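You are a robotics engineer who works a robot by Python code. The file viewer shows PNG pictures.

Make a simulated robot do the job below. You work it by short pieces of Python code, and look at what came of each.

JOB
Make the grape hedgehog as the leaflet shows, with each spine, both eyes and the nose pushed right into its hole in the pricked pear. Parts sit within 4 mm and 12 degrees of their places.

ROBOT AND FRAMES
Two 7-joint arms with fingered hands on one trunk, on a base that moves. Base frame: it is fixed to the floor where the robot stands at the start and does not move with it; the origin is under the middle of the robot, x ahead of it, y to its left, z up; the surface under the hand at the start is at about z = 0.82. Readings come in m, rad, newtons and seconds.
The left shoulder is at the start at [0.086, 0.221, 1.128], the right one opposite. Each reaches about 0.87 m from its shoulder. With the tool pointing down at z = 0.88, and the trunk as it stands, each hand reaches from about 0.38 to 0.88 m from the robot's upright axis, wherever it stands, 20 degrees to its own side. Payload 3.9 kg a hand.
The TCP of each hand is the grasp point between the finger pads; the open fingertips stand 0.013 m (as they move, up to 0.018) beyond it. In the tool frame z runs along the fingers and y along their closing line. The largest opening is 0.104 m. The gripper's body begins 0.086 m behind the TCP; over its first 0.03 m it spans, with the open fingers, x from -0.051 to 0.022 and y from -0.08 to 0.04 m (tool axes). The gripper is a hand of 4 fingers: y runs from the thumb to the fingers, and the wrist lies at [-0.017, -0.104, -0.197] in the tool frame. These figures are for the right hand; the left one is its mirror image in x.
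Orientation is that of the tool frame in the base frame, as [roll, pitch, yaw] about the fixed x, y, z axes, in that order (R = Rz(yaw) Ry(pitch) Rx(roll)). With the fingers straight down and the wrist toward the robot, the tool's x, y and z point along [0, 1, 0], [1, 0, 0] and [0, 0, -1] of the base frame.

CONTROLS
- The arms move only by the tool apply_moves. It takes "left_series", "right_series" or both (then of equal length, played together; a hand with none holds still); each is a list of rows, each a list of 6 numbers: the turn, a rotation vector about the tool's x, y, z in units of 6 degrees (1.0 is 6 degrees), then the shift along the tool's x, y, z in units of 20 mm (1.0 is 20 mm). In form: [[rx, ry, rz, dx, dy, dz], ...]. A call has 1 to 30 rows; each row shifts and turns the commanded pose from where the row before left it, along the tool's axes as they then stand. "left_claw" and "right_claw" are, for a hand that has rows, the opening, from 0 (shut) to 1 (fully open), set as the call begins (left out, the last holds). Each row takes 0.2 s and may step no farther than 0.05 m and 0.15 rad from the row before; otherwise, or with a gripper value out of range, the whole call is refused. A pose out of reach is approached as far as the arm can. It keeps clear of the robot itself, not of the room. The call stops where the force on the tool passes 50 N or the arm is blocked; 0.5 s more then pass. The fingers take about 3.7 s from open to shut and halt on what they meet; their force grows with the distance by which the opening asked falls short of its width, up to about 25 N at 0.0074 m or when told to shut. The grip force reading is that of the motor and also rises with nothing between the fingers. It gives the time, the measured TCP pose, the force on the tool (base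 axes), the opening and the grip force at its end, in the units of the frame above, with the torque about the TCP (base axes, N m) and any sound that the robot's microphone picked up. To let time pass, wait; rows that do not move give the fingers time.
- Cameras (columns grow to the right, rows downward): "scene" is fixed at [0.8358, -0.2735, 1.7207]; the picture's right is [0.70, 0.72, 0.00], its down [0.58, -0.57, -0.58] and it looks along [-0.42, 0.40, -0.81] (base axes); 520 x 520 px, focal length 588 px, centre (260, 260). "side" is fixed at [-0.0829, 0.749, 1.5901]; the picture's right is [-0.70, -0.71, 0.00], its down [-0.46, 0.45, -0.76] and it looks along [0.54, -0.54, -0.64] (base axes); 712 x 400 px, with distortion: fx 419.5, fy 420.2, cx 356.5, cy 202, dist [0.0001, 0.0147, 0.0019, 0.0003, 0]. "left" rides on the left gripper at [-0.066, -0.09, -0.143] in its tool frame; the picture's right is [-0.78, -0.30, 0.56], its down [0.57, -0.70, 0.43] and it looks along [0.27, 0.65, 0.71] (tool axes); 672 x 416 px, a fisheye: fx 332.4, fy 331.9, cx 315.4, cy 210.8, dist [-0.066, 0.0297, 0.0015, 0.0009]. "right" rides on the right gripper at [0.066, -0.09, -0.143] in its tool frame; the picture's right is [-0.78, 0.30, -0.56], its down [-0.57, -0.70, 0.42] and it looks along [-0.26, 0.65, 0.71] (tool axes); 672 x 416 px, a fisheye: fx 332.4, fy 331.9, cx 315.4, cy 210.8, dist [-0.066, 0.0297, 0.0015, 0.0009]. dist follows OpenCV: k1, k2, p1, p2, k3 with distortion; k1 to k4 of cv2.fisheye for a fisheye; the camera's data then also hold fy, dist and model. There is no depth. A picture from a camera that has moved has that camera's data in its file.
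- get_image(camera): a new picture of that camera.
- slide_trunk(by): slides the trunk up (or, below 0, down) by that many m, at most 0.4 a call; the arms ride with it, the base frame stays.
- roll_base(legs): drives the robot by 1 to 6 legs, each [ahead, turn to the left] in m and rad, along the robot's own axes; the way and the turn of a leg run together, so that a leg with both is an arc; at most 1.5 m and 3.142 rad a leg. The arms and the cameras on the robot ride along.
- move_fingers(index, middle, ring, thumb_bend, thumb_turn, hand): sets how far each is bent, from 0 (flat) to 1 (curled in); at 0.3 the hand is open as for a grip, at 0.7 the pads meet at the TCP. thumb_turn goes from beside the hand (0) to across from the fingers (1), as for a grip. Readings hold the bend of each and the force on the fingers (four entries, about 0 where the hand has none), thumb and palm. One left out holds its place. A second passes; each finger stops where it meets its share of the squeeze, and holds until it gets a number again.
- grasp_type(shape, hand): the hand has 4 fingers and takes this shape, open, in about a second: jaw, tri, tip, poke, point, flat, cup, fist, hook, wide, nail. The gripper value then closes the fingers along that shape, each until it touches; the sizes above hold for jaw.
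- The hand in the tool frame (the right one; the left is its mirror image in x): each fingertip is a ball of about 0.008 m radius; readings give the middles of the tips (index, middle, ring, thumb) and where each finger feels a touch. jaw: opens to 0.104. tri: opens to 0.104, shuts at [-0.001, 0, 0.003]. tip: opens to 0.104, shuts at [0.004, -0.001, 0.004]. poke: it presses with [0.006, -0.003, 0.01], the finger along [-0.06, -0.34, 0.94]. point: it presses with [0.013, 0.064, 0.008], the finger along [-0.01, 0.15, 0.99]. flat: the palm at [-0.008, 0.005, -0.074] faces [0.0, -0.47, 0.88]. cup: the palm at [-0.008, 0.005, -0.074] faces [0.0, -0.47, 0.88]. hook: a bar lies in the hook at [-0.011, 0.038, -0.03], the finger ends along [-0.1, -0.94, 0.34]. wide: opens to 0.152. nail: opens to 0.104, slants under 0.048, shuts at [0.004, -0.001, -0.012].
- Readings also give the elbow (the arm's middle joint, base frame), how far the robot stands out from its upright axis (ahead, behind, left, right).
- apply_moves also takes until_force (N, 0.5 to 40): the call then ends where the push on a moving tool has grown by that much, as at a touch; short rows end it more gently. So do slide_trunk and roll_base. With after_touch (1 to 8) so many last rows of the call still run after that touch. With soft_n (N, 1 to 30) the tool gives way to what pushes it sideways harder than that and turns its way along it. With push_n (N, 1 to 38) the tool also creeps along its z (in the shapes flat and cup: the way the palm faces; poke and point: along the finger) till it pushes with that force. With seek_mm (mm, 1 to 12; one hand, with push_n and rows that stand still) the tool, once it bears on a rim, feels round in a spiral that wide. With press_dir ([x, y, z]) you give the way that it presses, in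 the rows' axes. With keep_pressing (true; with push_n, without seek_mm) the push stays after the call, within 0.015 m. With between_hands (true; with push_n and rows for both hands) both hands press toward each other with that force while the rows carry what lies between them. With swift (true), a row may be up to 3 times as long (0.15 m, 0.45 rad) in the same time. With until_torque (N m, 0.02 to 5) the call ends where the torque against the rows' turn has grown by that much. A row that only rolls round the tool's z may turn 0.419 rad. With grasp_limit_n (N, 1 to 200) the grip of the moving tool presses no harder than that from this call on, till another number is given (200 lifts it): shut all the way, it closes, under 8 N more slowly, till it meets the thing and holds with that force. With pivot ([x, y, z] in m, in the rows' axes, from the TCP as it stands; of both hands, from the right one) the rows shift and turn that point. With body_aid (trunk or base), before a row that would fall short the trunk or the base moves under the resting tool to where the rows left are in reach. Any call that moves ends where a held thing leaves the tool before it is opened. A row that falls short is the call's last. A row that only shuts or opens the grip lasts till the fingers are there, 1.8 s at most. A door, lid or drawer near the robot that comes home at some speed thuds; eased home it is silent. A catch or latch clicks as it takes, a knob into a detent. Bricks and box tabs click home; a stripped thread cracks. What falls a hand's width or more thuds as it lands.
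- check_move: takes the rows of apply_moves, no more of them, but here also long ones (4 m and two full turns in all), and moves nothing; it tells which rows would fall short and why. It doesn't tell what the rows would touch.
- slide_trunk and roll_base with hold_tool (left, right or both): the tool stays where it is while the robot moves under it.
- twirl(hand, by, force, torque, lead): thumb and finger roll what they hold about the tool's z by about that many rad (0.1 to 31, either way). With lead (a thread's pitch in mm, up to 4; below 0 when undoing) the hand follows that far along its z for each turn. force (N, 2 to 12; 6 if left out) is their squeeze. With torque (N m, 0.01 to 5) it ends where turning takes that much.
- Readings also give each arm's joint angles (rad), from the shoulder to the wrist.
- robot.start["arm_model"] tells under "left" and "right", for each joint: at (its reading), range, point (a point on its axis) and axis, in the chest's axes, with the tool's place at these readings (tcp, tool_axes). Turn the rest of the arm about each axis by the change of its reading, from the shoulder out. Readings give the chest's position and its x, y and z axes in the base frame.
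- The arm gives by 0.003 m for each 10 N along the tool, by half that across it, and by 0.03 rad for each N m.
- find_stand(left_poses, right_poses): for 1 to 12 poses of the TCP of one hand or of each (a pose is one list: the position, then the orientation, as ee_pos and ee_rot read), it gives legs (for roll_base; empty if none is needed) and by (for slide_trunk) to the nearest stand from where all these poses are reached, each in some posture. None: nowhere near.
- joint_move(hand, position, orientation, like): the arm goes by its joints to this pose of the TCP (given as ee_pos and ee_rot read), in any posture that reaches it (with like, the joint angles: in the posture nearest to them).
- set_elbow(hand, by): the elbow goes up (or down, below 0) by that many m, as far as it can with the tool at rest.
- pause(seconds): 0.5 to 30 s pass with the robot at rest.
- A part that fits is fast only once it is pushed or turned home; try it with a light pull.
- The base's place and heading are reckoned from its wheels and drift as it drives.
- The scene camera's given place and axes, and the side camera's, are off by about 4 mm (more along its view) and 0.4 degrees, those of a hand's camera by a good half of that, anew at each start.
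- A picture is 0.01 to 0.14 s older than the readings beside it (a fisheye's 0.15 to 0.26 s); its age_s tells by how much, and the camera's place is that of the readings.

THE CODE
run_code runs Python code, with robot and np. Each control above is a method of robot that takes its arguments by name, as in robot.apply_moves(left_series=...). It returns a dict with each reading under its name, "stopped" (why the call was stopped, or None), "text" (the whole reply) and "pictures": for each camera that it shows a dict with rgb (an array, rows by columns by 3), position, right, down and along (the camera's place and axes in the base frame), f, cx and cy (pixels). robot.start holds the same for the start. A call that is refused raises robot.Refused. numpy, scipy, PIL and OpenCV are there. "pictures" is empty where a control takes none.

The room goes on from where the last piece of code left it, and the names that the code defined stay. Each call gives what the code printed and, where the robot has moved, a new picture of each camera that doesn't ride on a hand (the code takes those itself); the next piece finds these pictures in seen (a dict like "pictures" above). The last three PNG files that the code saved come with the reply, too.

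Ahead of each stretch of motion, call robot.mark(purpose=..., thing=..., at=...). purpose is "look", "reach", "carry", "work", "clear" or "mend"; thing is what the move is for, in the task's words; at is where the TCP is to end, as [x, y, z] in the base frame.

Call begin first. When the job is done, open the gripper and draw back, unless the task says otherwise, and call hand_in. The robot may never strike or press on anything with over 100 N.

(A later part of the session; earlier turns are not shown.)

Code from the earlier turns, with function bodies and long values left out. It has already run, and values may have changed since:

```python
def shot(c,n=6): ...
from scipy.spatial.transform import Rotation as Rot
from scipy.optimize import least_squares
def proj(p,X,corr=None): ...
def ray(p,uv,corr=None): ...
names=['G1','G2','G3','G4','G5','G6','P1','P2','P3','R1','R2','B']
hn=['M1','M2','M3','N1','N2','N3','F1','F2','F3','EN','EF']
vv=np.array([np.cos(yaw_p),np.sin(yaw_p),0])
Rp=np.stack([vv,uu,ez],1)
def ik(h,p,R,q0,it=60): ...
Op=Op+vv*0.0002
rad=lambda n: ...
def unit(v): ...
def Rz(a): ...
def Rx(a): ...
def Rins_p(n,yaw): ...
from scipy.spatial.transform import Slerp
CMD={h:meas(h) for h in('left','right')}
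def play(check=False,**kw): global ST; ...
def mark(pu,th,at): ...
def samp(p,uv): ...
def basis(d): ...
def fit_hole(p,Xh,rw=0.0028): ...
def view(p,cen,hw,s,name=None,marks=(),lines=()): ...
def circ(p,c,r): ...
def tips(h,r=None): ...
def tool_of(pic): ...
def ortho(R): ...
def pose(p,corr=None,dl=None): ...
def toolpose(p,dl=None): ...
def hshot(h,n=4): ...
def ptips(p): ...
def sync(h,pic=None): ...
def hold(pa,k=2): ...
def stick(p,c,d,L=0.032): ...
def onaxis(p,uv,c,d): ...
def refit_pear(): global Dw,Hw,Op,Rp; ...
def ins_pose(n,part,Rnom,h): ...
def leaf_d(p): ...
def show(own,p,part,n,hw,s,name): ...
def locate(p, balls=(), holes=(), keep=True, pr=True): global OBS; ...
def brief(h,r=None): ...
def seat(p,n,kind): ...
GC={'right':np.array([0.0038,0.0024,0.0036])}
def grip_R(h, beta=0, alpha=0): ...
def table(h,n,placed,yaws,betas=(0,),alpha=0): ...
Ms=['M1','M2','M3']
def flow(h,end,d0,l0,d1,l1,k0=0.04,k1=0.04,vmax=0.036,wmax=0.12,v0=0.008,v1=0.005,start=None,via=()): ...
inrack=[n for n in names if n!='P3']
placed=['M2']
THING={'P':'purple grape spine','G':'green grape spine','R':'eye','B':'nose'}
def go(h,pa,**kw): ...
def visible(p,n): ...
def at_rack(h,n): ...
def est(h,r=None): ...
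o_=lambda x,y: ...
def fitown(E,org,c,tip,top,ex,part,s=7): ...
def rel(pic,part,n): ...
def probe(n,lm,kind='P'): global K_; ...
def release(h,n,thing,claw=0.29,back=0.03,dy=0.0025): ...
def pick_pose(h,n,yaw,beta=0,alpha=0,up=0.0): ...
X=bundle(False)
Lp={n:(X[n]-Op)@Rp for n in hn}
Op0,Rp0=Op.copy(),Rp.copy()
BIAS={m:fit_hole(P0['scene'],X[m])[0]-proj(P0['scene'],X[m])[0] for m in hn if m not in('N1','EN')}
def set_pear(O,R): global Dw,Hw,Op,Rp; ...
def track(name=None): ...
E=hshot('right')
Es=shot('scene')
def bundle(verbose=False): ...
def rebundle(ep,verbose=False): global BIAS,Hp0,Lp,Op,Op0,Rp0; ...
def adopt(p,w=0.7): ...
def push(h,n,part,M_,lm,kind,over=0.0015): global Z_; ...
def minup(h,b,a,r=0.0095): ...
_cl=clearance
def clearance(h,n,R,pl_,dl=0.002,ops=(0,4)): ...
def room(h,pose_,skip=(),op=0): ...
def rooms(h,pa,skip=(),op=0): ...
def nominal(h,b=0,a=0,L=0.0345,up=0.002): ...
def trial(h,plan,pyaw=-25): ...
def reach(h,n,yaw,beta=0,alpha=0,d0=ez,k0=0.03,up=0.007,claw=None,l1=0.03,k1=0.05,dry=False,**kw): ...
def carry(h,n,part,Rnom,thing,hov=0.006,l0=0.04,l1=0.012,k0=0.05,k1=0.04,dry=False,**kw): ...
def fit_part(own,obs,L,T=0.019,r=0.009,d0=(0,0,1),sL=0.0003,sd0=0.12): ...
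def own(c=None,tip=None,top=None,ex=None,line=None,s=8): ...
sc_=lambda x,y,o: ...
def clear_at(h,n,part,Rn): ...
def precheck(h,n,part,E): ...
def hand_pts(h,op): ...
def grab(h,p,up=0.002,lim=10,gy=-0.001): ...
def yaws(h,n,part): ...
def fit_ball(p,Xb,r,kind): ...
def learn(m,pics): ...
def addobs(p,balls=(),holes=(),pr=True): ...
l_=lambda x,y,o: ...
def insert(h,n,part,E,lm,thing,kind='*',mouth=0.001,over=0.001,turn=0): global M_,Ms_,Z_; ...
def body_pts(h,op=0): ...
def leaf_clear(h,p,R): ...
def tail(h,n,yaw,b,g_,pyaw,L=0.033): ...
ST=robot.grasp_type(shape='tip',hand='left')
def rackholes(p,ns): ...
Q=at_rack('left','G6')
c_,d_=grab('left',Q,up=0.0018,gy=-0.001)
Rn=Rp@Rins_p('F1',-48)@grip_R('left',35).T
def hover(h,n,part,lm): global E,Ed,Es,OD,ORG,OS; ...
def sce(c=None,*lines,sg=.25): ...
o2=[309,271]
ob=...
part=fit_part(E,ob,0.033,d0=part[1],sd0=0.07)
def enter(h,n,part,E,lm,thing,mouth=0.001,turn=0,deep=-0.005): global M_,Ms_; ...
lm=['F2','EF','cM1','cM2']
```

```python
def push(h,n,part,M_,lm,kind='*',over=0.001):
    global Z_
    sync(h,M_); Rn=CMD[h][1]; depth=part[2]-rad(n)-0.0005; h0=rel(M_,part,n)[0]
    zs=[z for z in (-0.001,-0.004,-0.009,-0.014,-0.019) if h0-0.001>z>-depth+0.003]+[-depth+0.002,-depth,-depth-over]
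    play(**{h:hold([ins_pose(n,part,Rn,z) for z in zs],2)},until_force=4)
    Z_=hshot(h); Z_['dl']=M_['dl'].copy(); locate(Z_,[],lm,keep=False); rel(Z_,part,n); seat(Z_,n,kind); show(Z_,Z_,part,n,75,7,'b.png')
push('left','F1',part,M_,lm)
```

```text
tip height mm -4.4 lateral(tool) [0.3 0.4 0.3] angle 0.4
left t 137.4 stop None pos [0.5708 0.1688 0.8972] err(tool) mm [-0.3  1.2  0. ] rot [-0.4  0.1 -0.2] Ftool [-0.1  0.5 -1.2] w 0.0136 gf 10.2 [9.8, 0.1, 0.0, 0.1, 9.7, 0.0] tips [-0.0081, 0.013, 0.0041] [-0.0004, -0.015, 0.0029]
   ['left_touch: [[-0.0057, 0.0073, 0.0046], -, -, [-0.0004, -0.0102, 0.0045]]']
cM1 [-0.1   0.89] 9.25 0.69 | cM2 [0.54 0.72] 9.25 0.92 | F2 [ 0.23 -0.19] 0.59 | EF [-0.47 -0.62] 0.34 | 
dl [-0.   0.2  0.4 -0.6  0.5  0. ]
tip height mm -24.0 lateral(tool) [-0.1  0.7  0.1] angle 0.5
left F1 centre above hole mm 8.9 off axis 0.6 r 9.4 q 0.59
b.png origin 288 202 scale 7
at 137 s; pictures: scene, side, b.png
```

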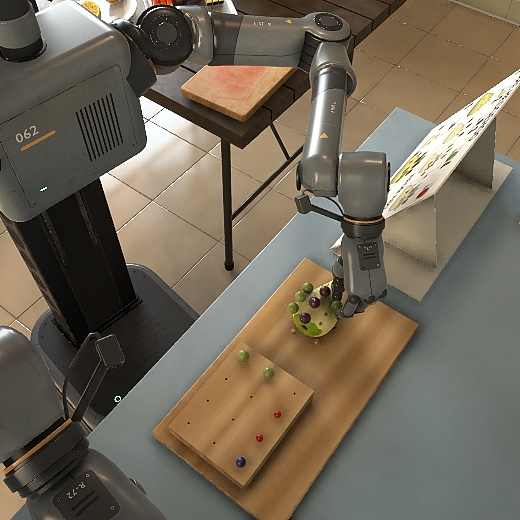

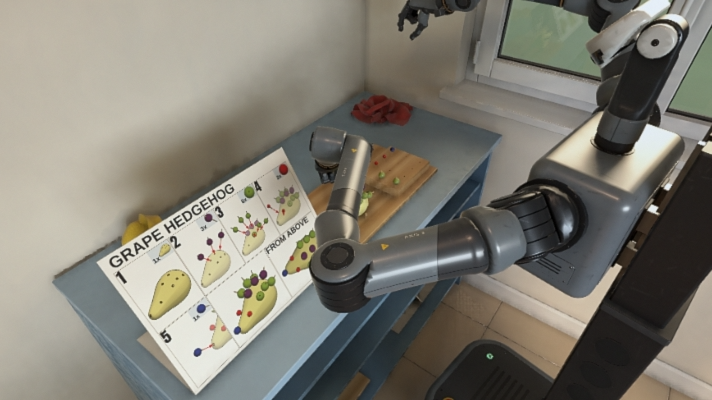

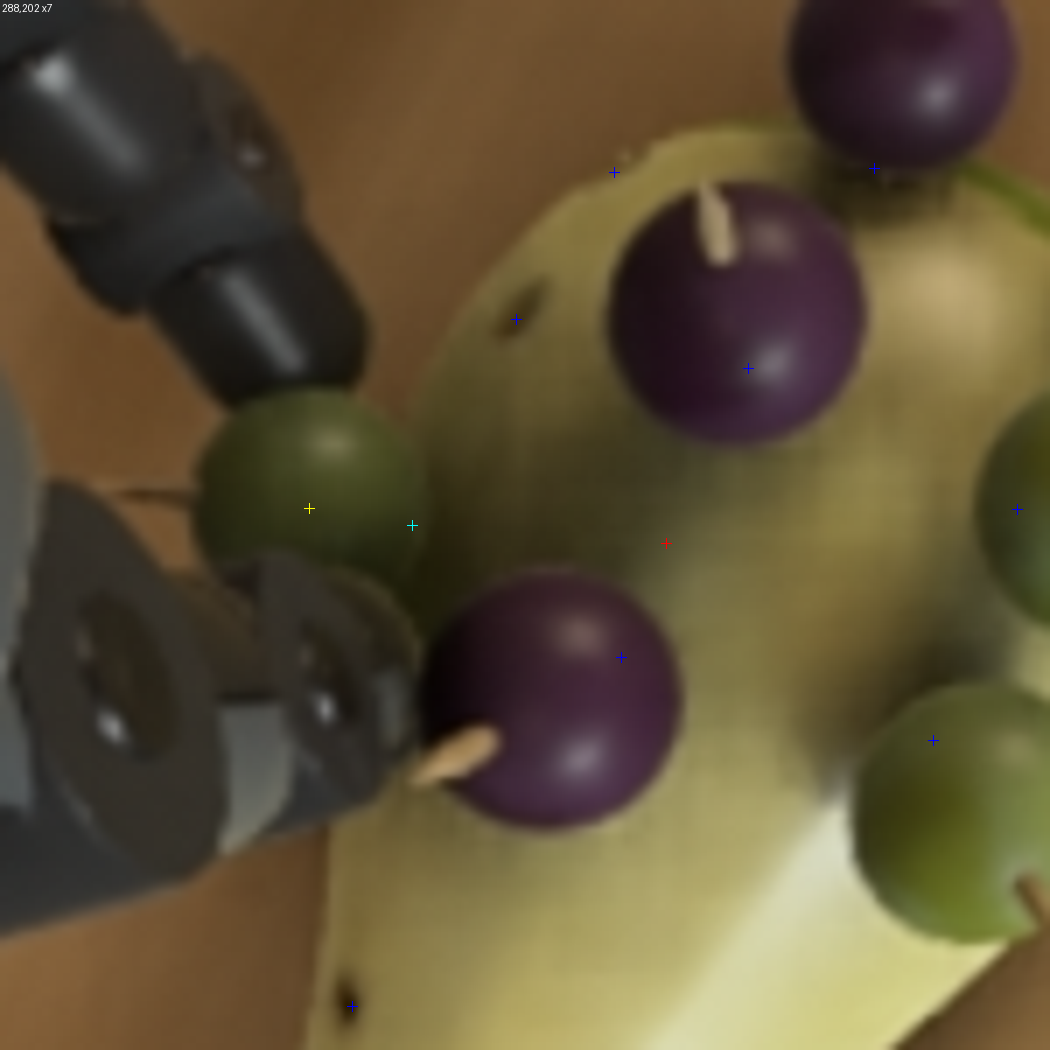

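```python
release('left','F1',THING['G'],claw=0.26,dy=0.001,back=0.028)
for n,pl_ in (('F2',['F1']),('F3',['F2'])):
    for b in (0,12,22):
        out=[]
        for a in(-8,-4,0):
            dl=max(0.002,minup('left',b,a)+0.0005)
            c,y=max((_cl('left',n,Rins_p(n,y)@grip_R('left',b,a).T,Ms+pl_,dl,(0,3,6)),y) for y in range(-55,0,1))
            pt=nominal('left',b,a,.033); ps_=ins_pose(n,pt,Rp@Rins_p(n,y)@grip_R('left',b,a).T,0.015)
            out.append(f'a{a} up{dl*1000:.1f} yaw{y} cl{c*1000:.1f} leaf{leaf_clear("left",*ps_)*1000:.0f} m{ik("left",*ps_,ST["left_joint angles"])[2]:.2f}')
        print(n,'b',b,' | '.join(out))
```

```text
left t 139.8 stop None pos [0.5865 0.1805 0.9174] err(tool) mm [-0.8  0.5 -0.5] rot [-0.4  0.1 -0.1] Ftool [1.1 0.2 0.7] w 0.0267 gf 0.1 [0.1, 0.0, 0.1, 0.0, 0.0, 0.0] tips [-0.0088, 0.0197, 0.0042] [0.0017, -0.0219, 0.0033]
F2 b 0 a-8 up3.9 yaw-39 cl5.3 leaf110 m0.39 | a-4 up2.6 yaw-40 cl4.1 leaf99 m0.45 | a0 up2.0 yaw-40 cl3.5 leaf89 m0.50
F2 b 12 a-8 up4.3 yaw-38 cl6.0 leaf133 m0.43 | a-4 up3.0 yaw-38 cl4.8 leaf126 m0.47 | a0 up2.0 yaw-40 cl3.6 leaf116 m0.52
F2 b 22 a-8 up4.3 yaw-37 cl6.2 leaf146 m0.45 | a-4 up2.9 yaw-39 cl4.8 leaf144 m0.49 | a0 up2.0 yaw-40 cl3.8 leaf137 m0.53
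F3 b 0 a-8 up3.9 yaw-26 cl5.9 leaf193 m0.06 | a-4 up2.6 yaw-26 cl4.6 leaf193 m0.12 | a0 up2.0 yaw-26 cl3.8 leaf192 m0.20
F3 b 12 a-8 up4.3 yaw-24 cl6.7 leaf195 m0.08 | a-4 up3.0 yaw-24 cl5.4 leaf194 m0.13 | a0 up2.0 yaw-25 cl4.2 leaf193 m0.21
F3 b 22 a-8 up4.3 yaw-23 cl7.0 leaf194 m0.07 | a-4 up2.9 yaw-24 cl5.4 leaf193 m0.15 | a0 up2.0 yaw-25 cl4.2 leaf192 m0.22
at 140 s; pictures: scene, side
```

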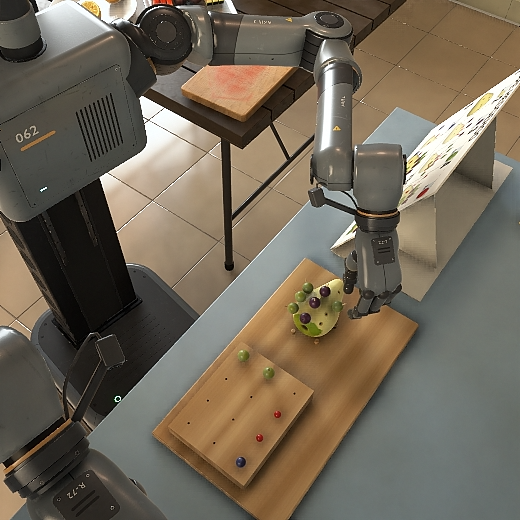

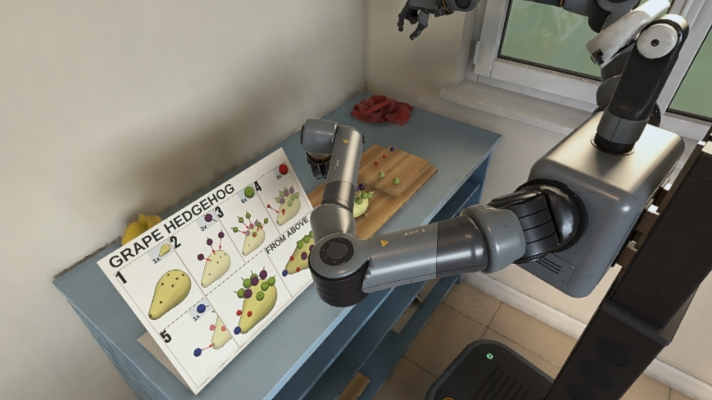

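```python
def at_rack(h,n):
    p=hshot(h); tp,tR=toolpose(p); o=pose(p)[1]; hp=hand_pts(h,7); w=tp+hp[:,:3]@tR.T; bs=[]; hs_=[]
    w=np.r_[w,[tp+tR@[0,-0.035,-0.05],tp+tR@[0,-0.03,-0.08]]]; rr_=np.r_[hp[:,3],.02,.028]
    free=lambda m:visible(p,m) and (np.linalg.norm(np.cross(w-o,unit(X[m]-o)),axis=1)-rr_).min()>0.006
    for m in names:
        if m in inrack:
            if m==n or free(m): bs.append(m)
        else:
            if 'h'+m not in X: X['h'+m]=np.array([*X[m][:2],0.8603])
            if free('h'+m) and all(np.linalg.norm(np.cross(X[k]-o,unit(X['h'+m]-o)))>rad(k)+0.005 for k in inrack): hs_.append('h'+m)
    locate(p,bs,hs_,keep=False)
    tp,tR=toolpose(p); f=fit_ball(p,X[n],rad(n),n[0] if n!='B' else '*'); o,v=ray(p,f[0]); Xe=o+v*((X[n]-o)@v)
    print('part in tool - GC (mm)',((tR.T@(Xe-tp)-GC[h])*1000).round(1))
    view(p,proj(p,tp+tR@GC[h])[0],90,5,'a.png',lines=[(circ(p,X[n],rad(n)),'cyan')],marks=[(proj(p,tp+tR@GC[h])[0],'yellow')])
    p['Xe']=Xe; return p
def track(name=None):
    S_=shot('scene',4); ms=[m for m in BIAS if m not in placed]
    for it in range(2):
        uv={m:fit_hole(S_,X[m]) for m in ms}; ob={m:uv[m][0]-BIAS[m] for m in ms if uv[m][1]<0.6}
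        for m in Lp:
            if m[0]=='c':
                o=fit_ball(S_,X[m],rad(m[1:]),'*')
                if o is not None and o[2]>0.5: ob[m]=o[0]
        f=lambda x:np.r_[np.concatenate([proj(S_,Op0+[x[0],x[1],0]+Rz(x[2])@Rp0@Lp[m])[0]-ob[m] for m in ob]),x[2]*0.05]
        s=least_squares(f,[*(Op-Op0)[:2],0],x_scale=[1e-3,1e-3,1],loss='soft_l1',f_scale=.2); x=s.x
        set_pear(Op0+[x[0],x[1],0],Rz(x[2])@Rp0)
    print('pear moved',(x*[1000,1000,1]).round(1),list(ob),np.abs(s.fun).max().round(2))
    if name: view(S_,proj(S_,Hw['M1'])[0],50,9,name,marks=[(proj(S_,X[m])[0],'blue') for m in hn if m not in placed],lines=[(circ(S_,Hw[m]+Dw[m]*(rad(m)+.0005),rad(m)),'cyan') for m in placed])
    return S_
Q=reach('left','G1',-30,8,-3,d0=unit(Dw['F1']+[0,-0.8,0.3]),k0=0.04,k1=0.06,up=0.008,claw=0.29,via=[np.array([0.59,0.06,0.96])])
S_=track('b.png'); learn('F1',[S_])
print(play(left=tail('left','F2',-39,8,'G1',-30),check=True).split('\n')[0])
```

```text
13 [0.925, 0.935, 0.943, 0.949, 0.953, 0.953, 0.948, 0.939, 0.923, 0.907, 0.894, 0.884, 0.878] {'board': 32.1, 'rack': 6.1, 'parts': 14.2, 'spines': 13.2, 'leaf': 37.1}
left t 142.9 stop None pos [0.5164 0.0036 0.882 ] err(tool) mm [ 0.  -1.8 -0.2] rot [-0.1 -0.1  0.2] Ftool [-0.  -0.  -0.3] w 0.0304 gf 0.1 [0.0, 0.0, 0.0, 0.1, 0.1, 0.0] tips [-0.0089, 0.0218, 0.0045] [-0.0012, -0.0236, 0.0026]
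G1 [0.02 0.08] 9.4 0.96 | R1 [-0.05 -0.02] 5.09 0.96 | R2 [-0.16  0.13] 5.07 0.97 | B [0.01 0.09] 7.13 0.97 | hG2 [ 0.08 -0.14] 0.06 | hG3 [-0.15  0.44] 0.05 | hG4 [ 0.12 -0.08] 0.08 | hG6 [-0.06 -0.26] 0.48 | hP1 [ 0.19 -0.2 ] 0.2 | hP2 [ 0.24 -0.27] 0.19 | 
dl [ 0.   0.1  0.1  0.8  0.2 -0.5]
part in tool - GC (mm) [-1.4 -1.   7.6]
a.png origin 239 181 scale 5
pear moved [0.9 3.6 0.4] ['F2', 'F3', 'EF', 'cM1', 'cM2', 'cM3', 'cN1', 'cN3'] 0.23
b.png origin 272 246 scale 9
F1 0 [0. 0. 0.] every row is in reach
at 143 s; pictures: scene, side, a.png, b.png
```

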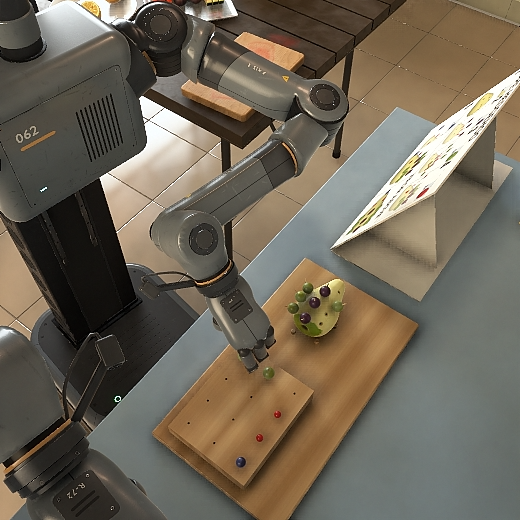

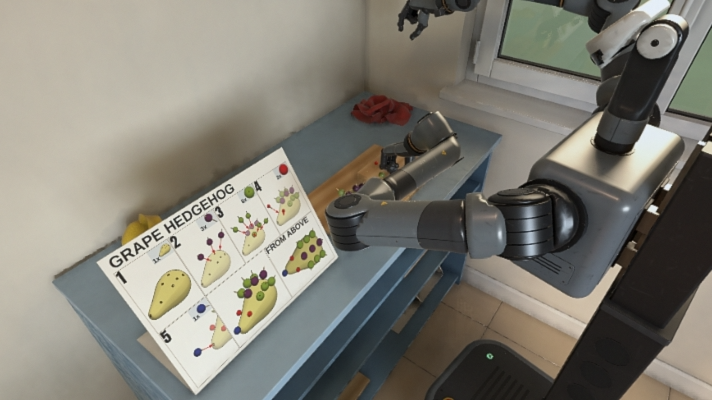

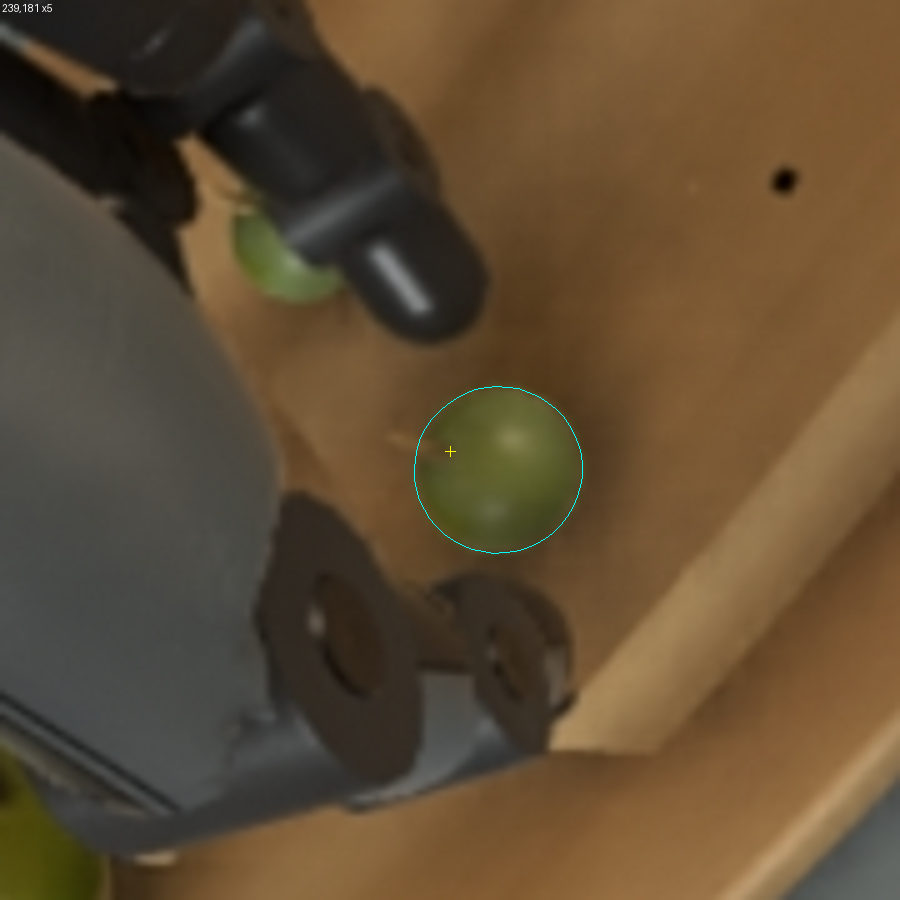

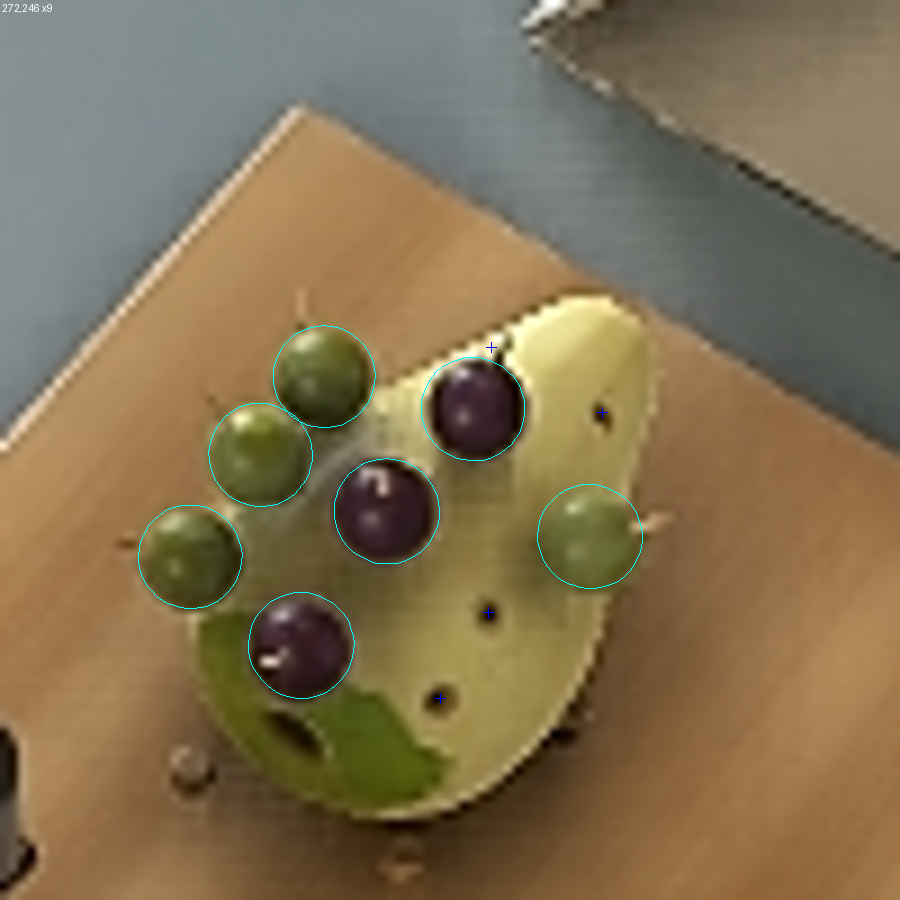

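```python
c_,d_=grab('left',Q,up=0.0024,gy=-0.001); part=(c_+d_*0.002,d_,0.033); inrack.remove('G1')
Rn=Rp@Rins_p('F2',-39)@grip_R('left',8,-3).T
carry('left','F2',part,Rn,THING['G'],k0=0.04,k1=0.03,l0=0.05,l1=0.008,via=[np.array([0.60,0.07,0.95])],hov=0.0065)
hover('left','F2',part,['F2','F3','cM3','cM2'])
```

```text
left t 143.5 stop None pos [0.5193 0.0038 0.8759] err(tool) mm [0.4 1.2 0.4] rot [ 0.   0.1 -0. ] Ftool [0.  0.6 0.2] w 0.0304 gf 0.0 [0.0, 0.0, 0.0, 0.0, 0.1, 0.0] tips [-0.0089, 0.0218, 0.0045] [-0.0012, -0.0236, 0.0026]
left t 145.2 stop None pos [0.5191 0.0033 0.8765] err(tool) mm [-0.1  0.9 -0.3] rot [-0.1 -0.   0. ] Ftool [-0.1 -0.1  0. ] w 0.015 gf 10.2 [8.5, 0.1, 0.0, 0.1, 8.2, 0.0] tips [-0.0079, 0.0109, 0.0037] [0.0012, -0.0174, 0.0018]
   ['left_touch: [[-0.0059, 0.0062, 0.0046], -, -, [0.0004, -0.0111, 0.0041]]']
14 tip z [0.845, 0.857, 0.873, 0.894, 0.909, 0.916, 0.918, 0.919, 0.918, 0.916, 0.912, 0.905, 0.898, 0.893] pear [67, 53, 43, 35, 29, 21, 12, 5] tip-spines 13.3 {'board': 45.5, 'rack': 19.4, 'parts': 23.5, 'spines': 21.4, 'leaf': 115.2}
left t 148.6 stop None pos [0.5955 0.1446 0.9201] err(tool) mm [1.1 0.8 0.1] rot [ 0.3  0.1 -0.1] Ftool [0.4 0.5 0.4] w 0.0131 gf 10.0 [8.4, 0.0, 0.0, 0.0, 8.2, 0.0] tips [-0.0079, 0.0109, 0.0037] [0.0012, -0.0174, 0.0018]
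   ['left_touch: [[-0.006, 0.0057, 0.0053], -, -, [-0.0011, -0.0113, 0.0039]]']
cM3 [-0.52  0.24] 9.15 0.84 | cM2 [-0.13  0.28] 9.15 0.92 | F2 [-0.07 -0.56] 0.3 | F3 [0.28 0.21] 0.23 | 
dl [ 0.   0.   0.1 -0.4  0.   0.4]
tip height mm 6.6 lateral(tool) [1.  0.1 0.1] angle 0.2
a.png origin 288 219 scale 8
b.png origin 308 289 scale 16
at 149 s; pictures: scene, side, a.png, b.png
```

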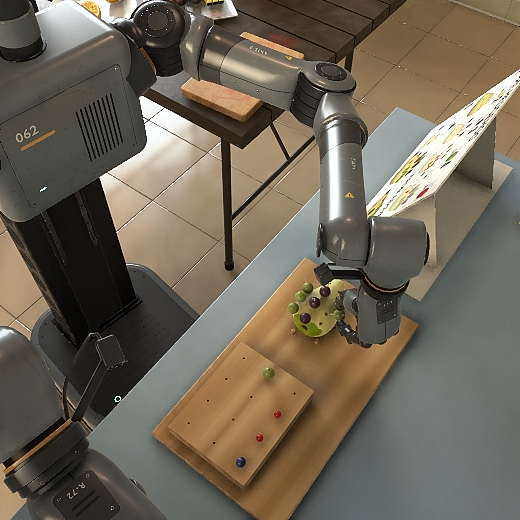

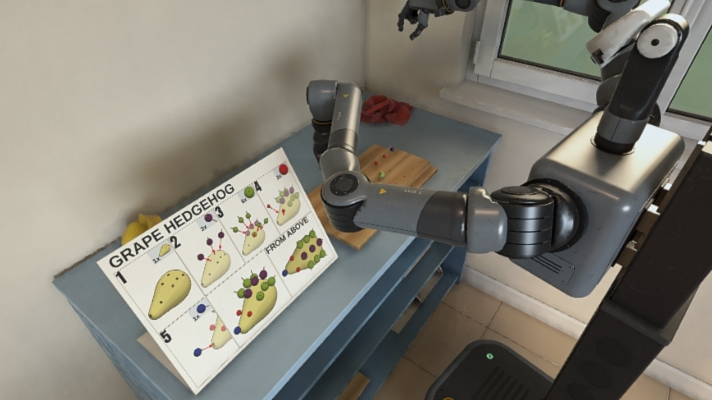

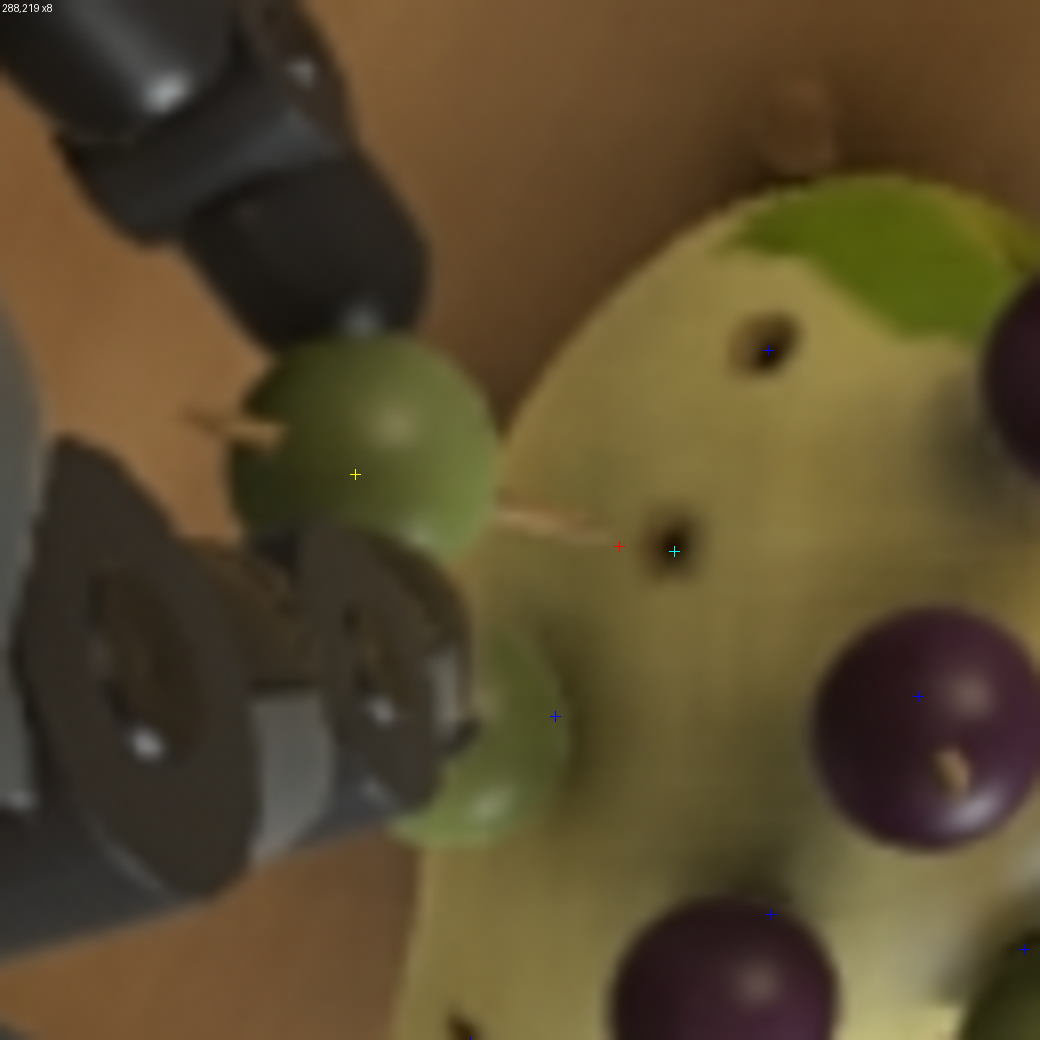

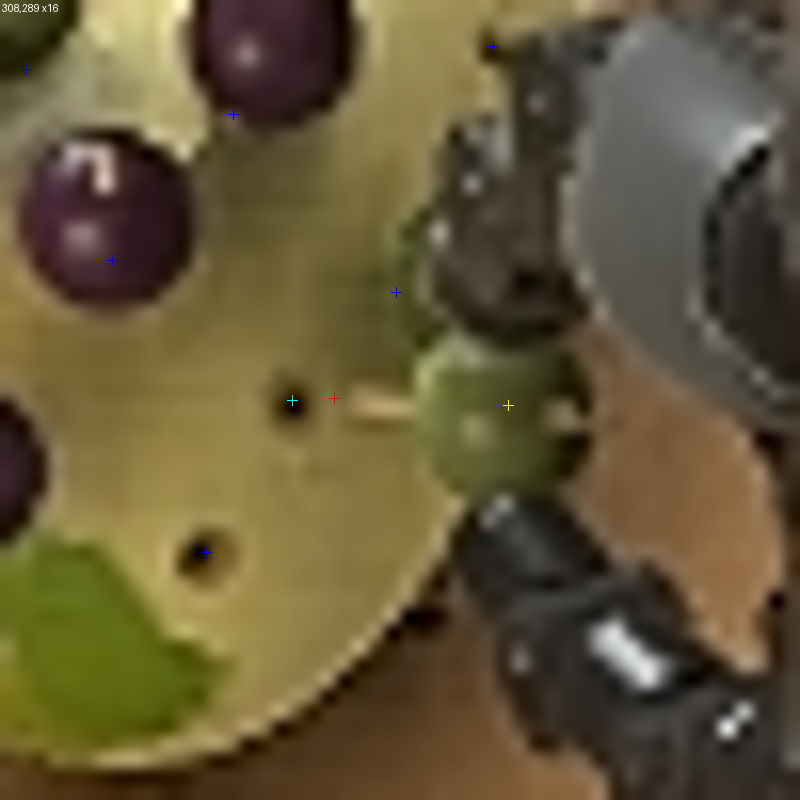

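```python
ob=own((363,467),(622,541),(180,412),(274,437),(545,520))+sce((503,412),(365,406))
part=fit_part(E,ob,0.033,d0=part[1],sd0=0.07); rel(E,part,'F2'); yaws('left','F2',part)
cl={y:clear_at('left','F2',part,Rot.from_rotvec(Dw['F2']*np.radians(y)).as_matrix()@toolpose(E)[1]) for y in range(-6,7)}; turn=max(cl,key=cl.get); print(turn,cl[turn])
assert cl[turn]>1.5 and part[1]@d_>0.995
insert('left','F2',part,E,['F3','cM3','cM2','cM1'],THING['G'],turn=turn,over=0.0008)
```

```text
c [-4.5 -3.2  4.2] mid [-3.4 -3.2  2.8] d [-0.132  0.018  0.991] L 33.0 tip [-8.9 -2.6 37. ] res [-0.4 -0.4 -0.2 -0.1 -0.5 -0.3  0.9  0.9 -0.4 -0.1 -0.6  0.7 -0.6  0.   0.7  0.8 -0.2 -0.1  0.1]
tip height mm 6.9 lateral(tool) [0.6 0.3 0.1] angle 0.9
{-10: 0.7, -5: 2.0, 0: 3.2, 5: 2.4, 10: 0.4}
2 3.371624764667338
tip height mm 6.9 lateral(tool) [0.6 0.3 0.1] angle 0.9
left t 149.7 stop None pos [0.5915 0.1446 0.917 ] err(tool) mm [-0.3 -0.1 -1. ] rot [-0.2  0.   0. ] Ftool [0.1 0.2 0.2] w 0.0131 gf 10.2 [8.5, 0.0, 0.0, 0.0, 8.4, 0.0] tips [-0.0079, 0.0109, 0.0037] [-0.0012, -0.0174, 0.0031]
   ['left_touch: [[-0.0069, 0.0064, 0.0056], -, -, [-0.0024, -0.0111, 0.0035]]']
cM3 [-0.76  0.17] 9.1 0.78 | cM2 [-0.32  0.15] 9.18 0.94 | cM1 [-0.08  0.41] 9.2 0.83 | F3 [ 0.44 -0.35] 0.34 | 
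dl [ 0.1 -0.   0.  -0.3  0.4  0.1]
tip height mm 1.8 lateral(tool) [-0.1 -0.3 -0. ] angle 0.2
a.png origin 293 223 scale 7
c.png origin 300 284 scale 12
tip height mm 1.8 lateral(tool) [-0.1 -0.3 -0. ] angle 0.2
left t 151.9 stop None pos [0.575  0.1449 0.8975] err(tool) mm [-1.1 -0.6 -0.5] rot [-0.2 -0.   0. ] Ftool [-0.4 -0.8 -2.2] w 0.0131 gf 10.5 [8.2, 0.0, 0.0, 0.0, 9.7, 0.0] tips [-0.0079, 0.0109, 0.0037] [0.0002, -0.0171, 0.0018]
   ['left_touch: [[-0.0062, 0.006, 0.0044], -, -, [-0.0009, -0.0106, 0.0039]]']
cM3 [-0.37 -0.01] 9.13 0.87 | cM2 [-0.02  0.05] 9.15 0.96 | cM1 [-0.44 -0.  ] 9.2 0.84 | F3 [0.57 0.02] 0.23 | 
dl [ 0.  -0.1  0.1  2.2  0.6  0.2]
tip height mm -22.0 lateral(tool) [-0.2  1.  -0. ] angle 0.2
left F2 centre above hole mm 11.1 off axis 0.9 r 9.2 q 0.78
b.png origin 278 208 scale 7
at 152 s; pictures: scene, side, a.png, c.png, b.png
```

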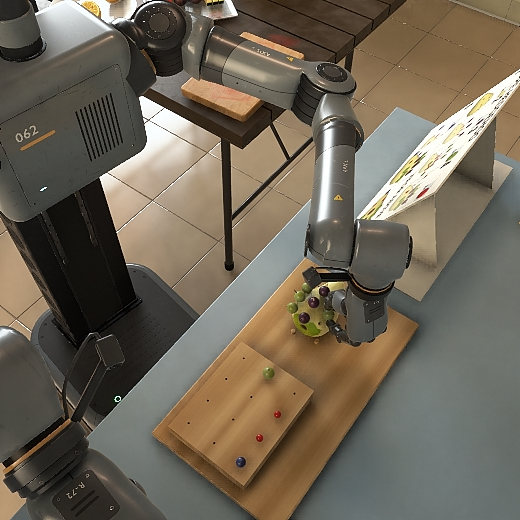

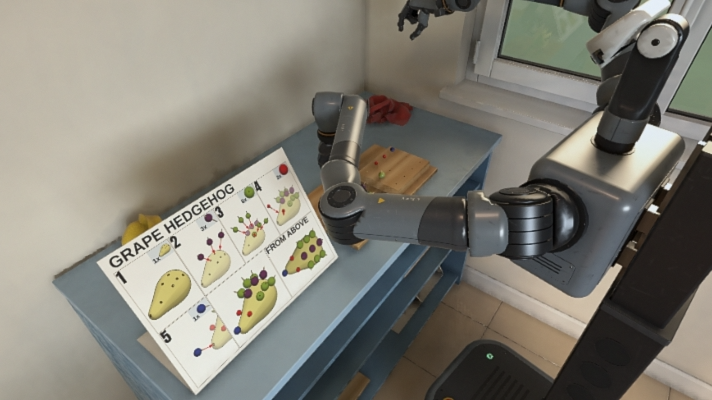

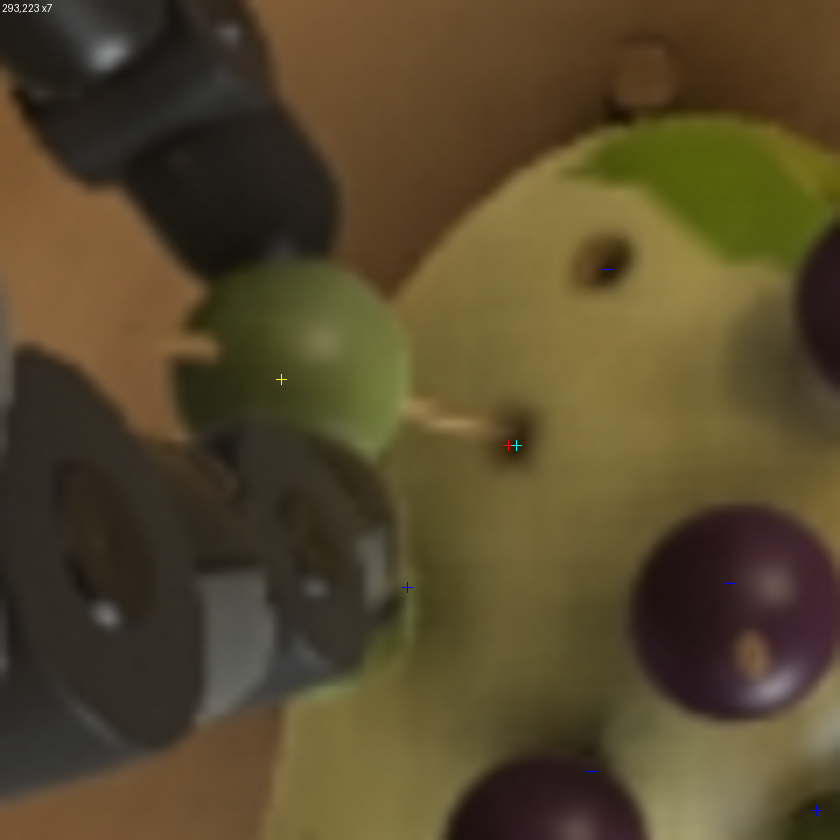

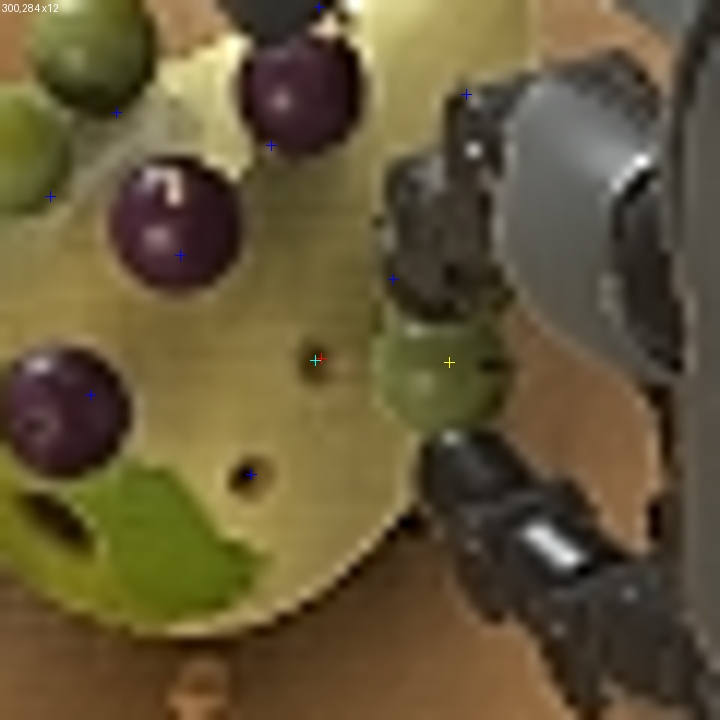

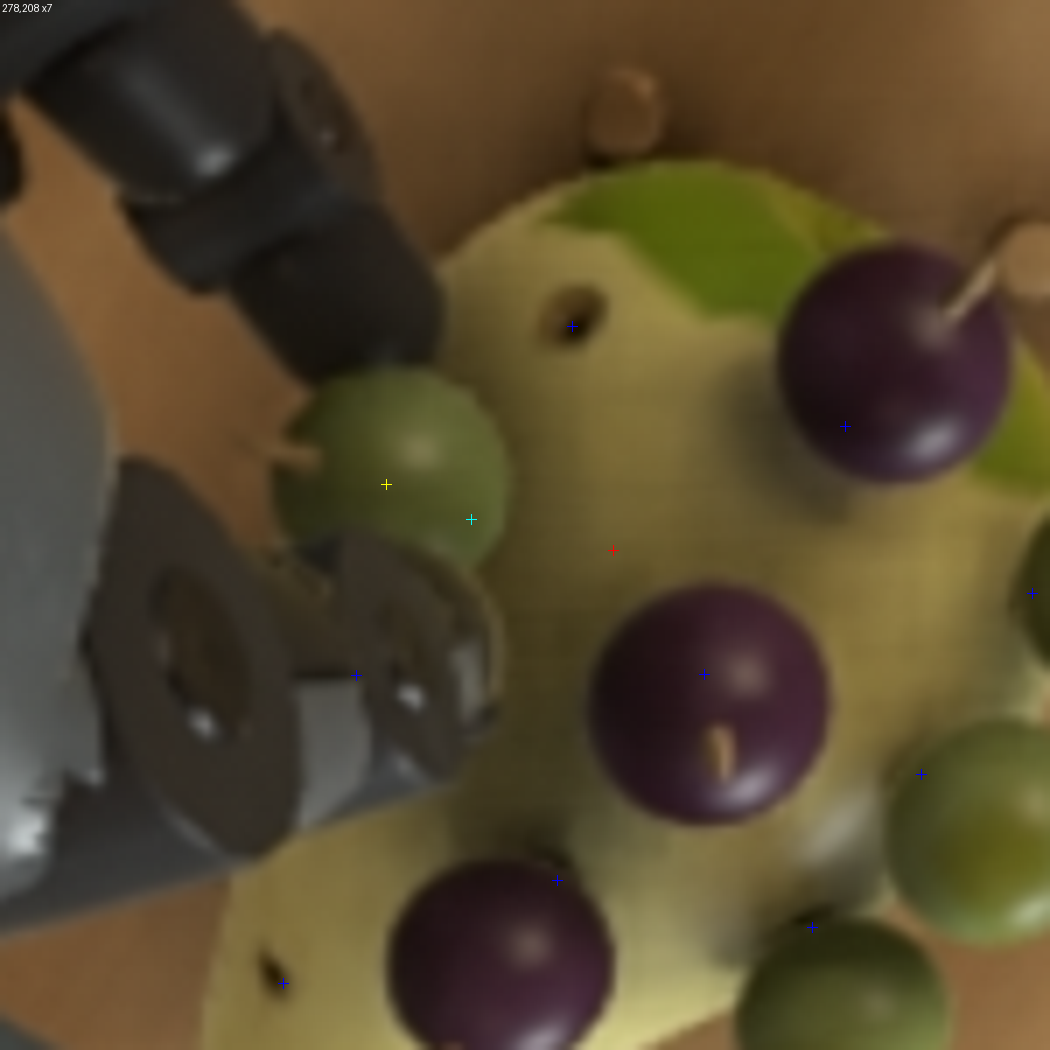

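```python
release('left','F2',THING['G'],claw=0.25,dy=-0.001,back=0.028)
L3=hshot('left'); L3['dl']=Z_['dl'].copy(); locate(L3,[],['F3','cM3','cM2','cM1'],keep=False); seat(L3,'F2','*')
Q=reach('left','G5',-30,8,-1,d0=unit(Dw['F2']+[0,-0.8,0.3]),k0=0.04,k1=0.05,up=0.008,claw=0.29)
set_pear(Op-vv*0.001,Rp); S_=track('b.png'); learn('F2',[S_])
print(play(left=tail('left','F3',-25,8,'G5',-30),check=True).split('\n')[0])
```

```text
left t 154.4 stop None pos [0.5923 0.1449 0.9184] err(tool) mm [-0.3  0.6  0.6] rot [-0.1 -0.1 -0.1] Ftool [ 0.5 -0.5  1.1] w 0.0269 gf 0.1 [0.0, 0.0, 0.0, 0.0, 0.0, 0.1] tips [-0.0093, 0.0201, 0.0042] [-0.0001, -0.0229, 0.0031]
cM3 [-0.32  0.11] 9.13 0.81 | cM2 [-0.19  0.26] 9.21 0.93 | cM1 [-0.59  0.4 ] 9.23 0.84 | F3 [ 0.43 -0.32] 0.33 | 
dl [ 0.1 -0.1  0.1 -0.1  0.  -0.2]
left F2 centre above hole mm 11.9 off axis 0.6 r 9.4 q 0.73
11 [0.924, 0.932, 0.938, 0.941, 0.94, 0.935, 0.924, 0.908, 0.894, 0.884, 0.878] {'board': 33.0, 'rack': 7.0, 'parts': 28.7, 'spines': 17.9, 'leaf': 124.0}
left t 157.1 stop None pos [0.5668 0.0117 0.8816] err(tool) mm [ 0.2 -0.7  0.2] rot [0.2 0.1 0.1] Ftool [ 0.2  0.4 -0. ] w 0.0297 gf 0.1 [0.1, 0.0, 0.0, 0.1, 0.1, 0.1] tips [-0.009, 0.0223, 0.0038] [0.0003, -0.0236, 0.0032]
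G5 [0.2 0.1] 9.41 0.92 | R1 [-0.12 -0.05] 5.08 0.97 | R2 [-0.26  0.13] 5.13 1.0 | B [0.11 0.07] 7.22 0.89 | hG1 [-0.04 -0.08] 0.21 | hG2 [ 0.26 -0.24] 0.13 | hG3 [-0.23  0.58] 0.22 | hG4 [-0.03 -0.04] 0.03 | hG6 [-0.1  -0.19] 0.08 | hP1 [-0.14  0.04] 0.41 | hP2 [ 0.41 -0.53] 0.27 | 
dl [ 0.1  0.2 -0.2 -0.2 -0.4 -0.1]
part in tool - GC (mm) [-1.  -1.3  7.7]
a.png origin 239 181 scale 5
pear moved [-0.3  3.5 -0.1] ['F3', 'EF', 'cM1', 'cM2', 'cM3', 'cN1', 'cN2', 'cN3'] 0.37
b.png origin 272 245 scale 9
F2 1 [ 0.9  0.1 -0.2] every row is in reach
at 157 s; pictures: scene, side, a.png, b.png
```

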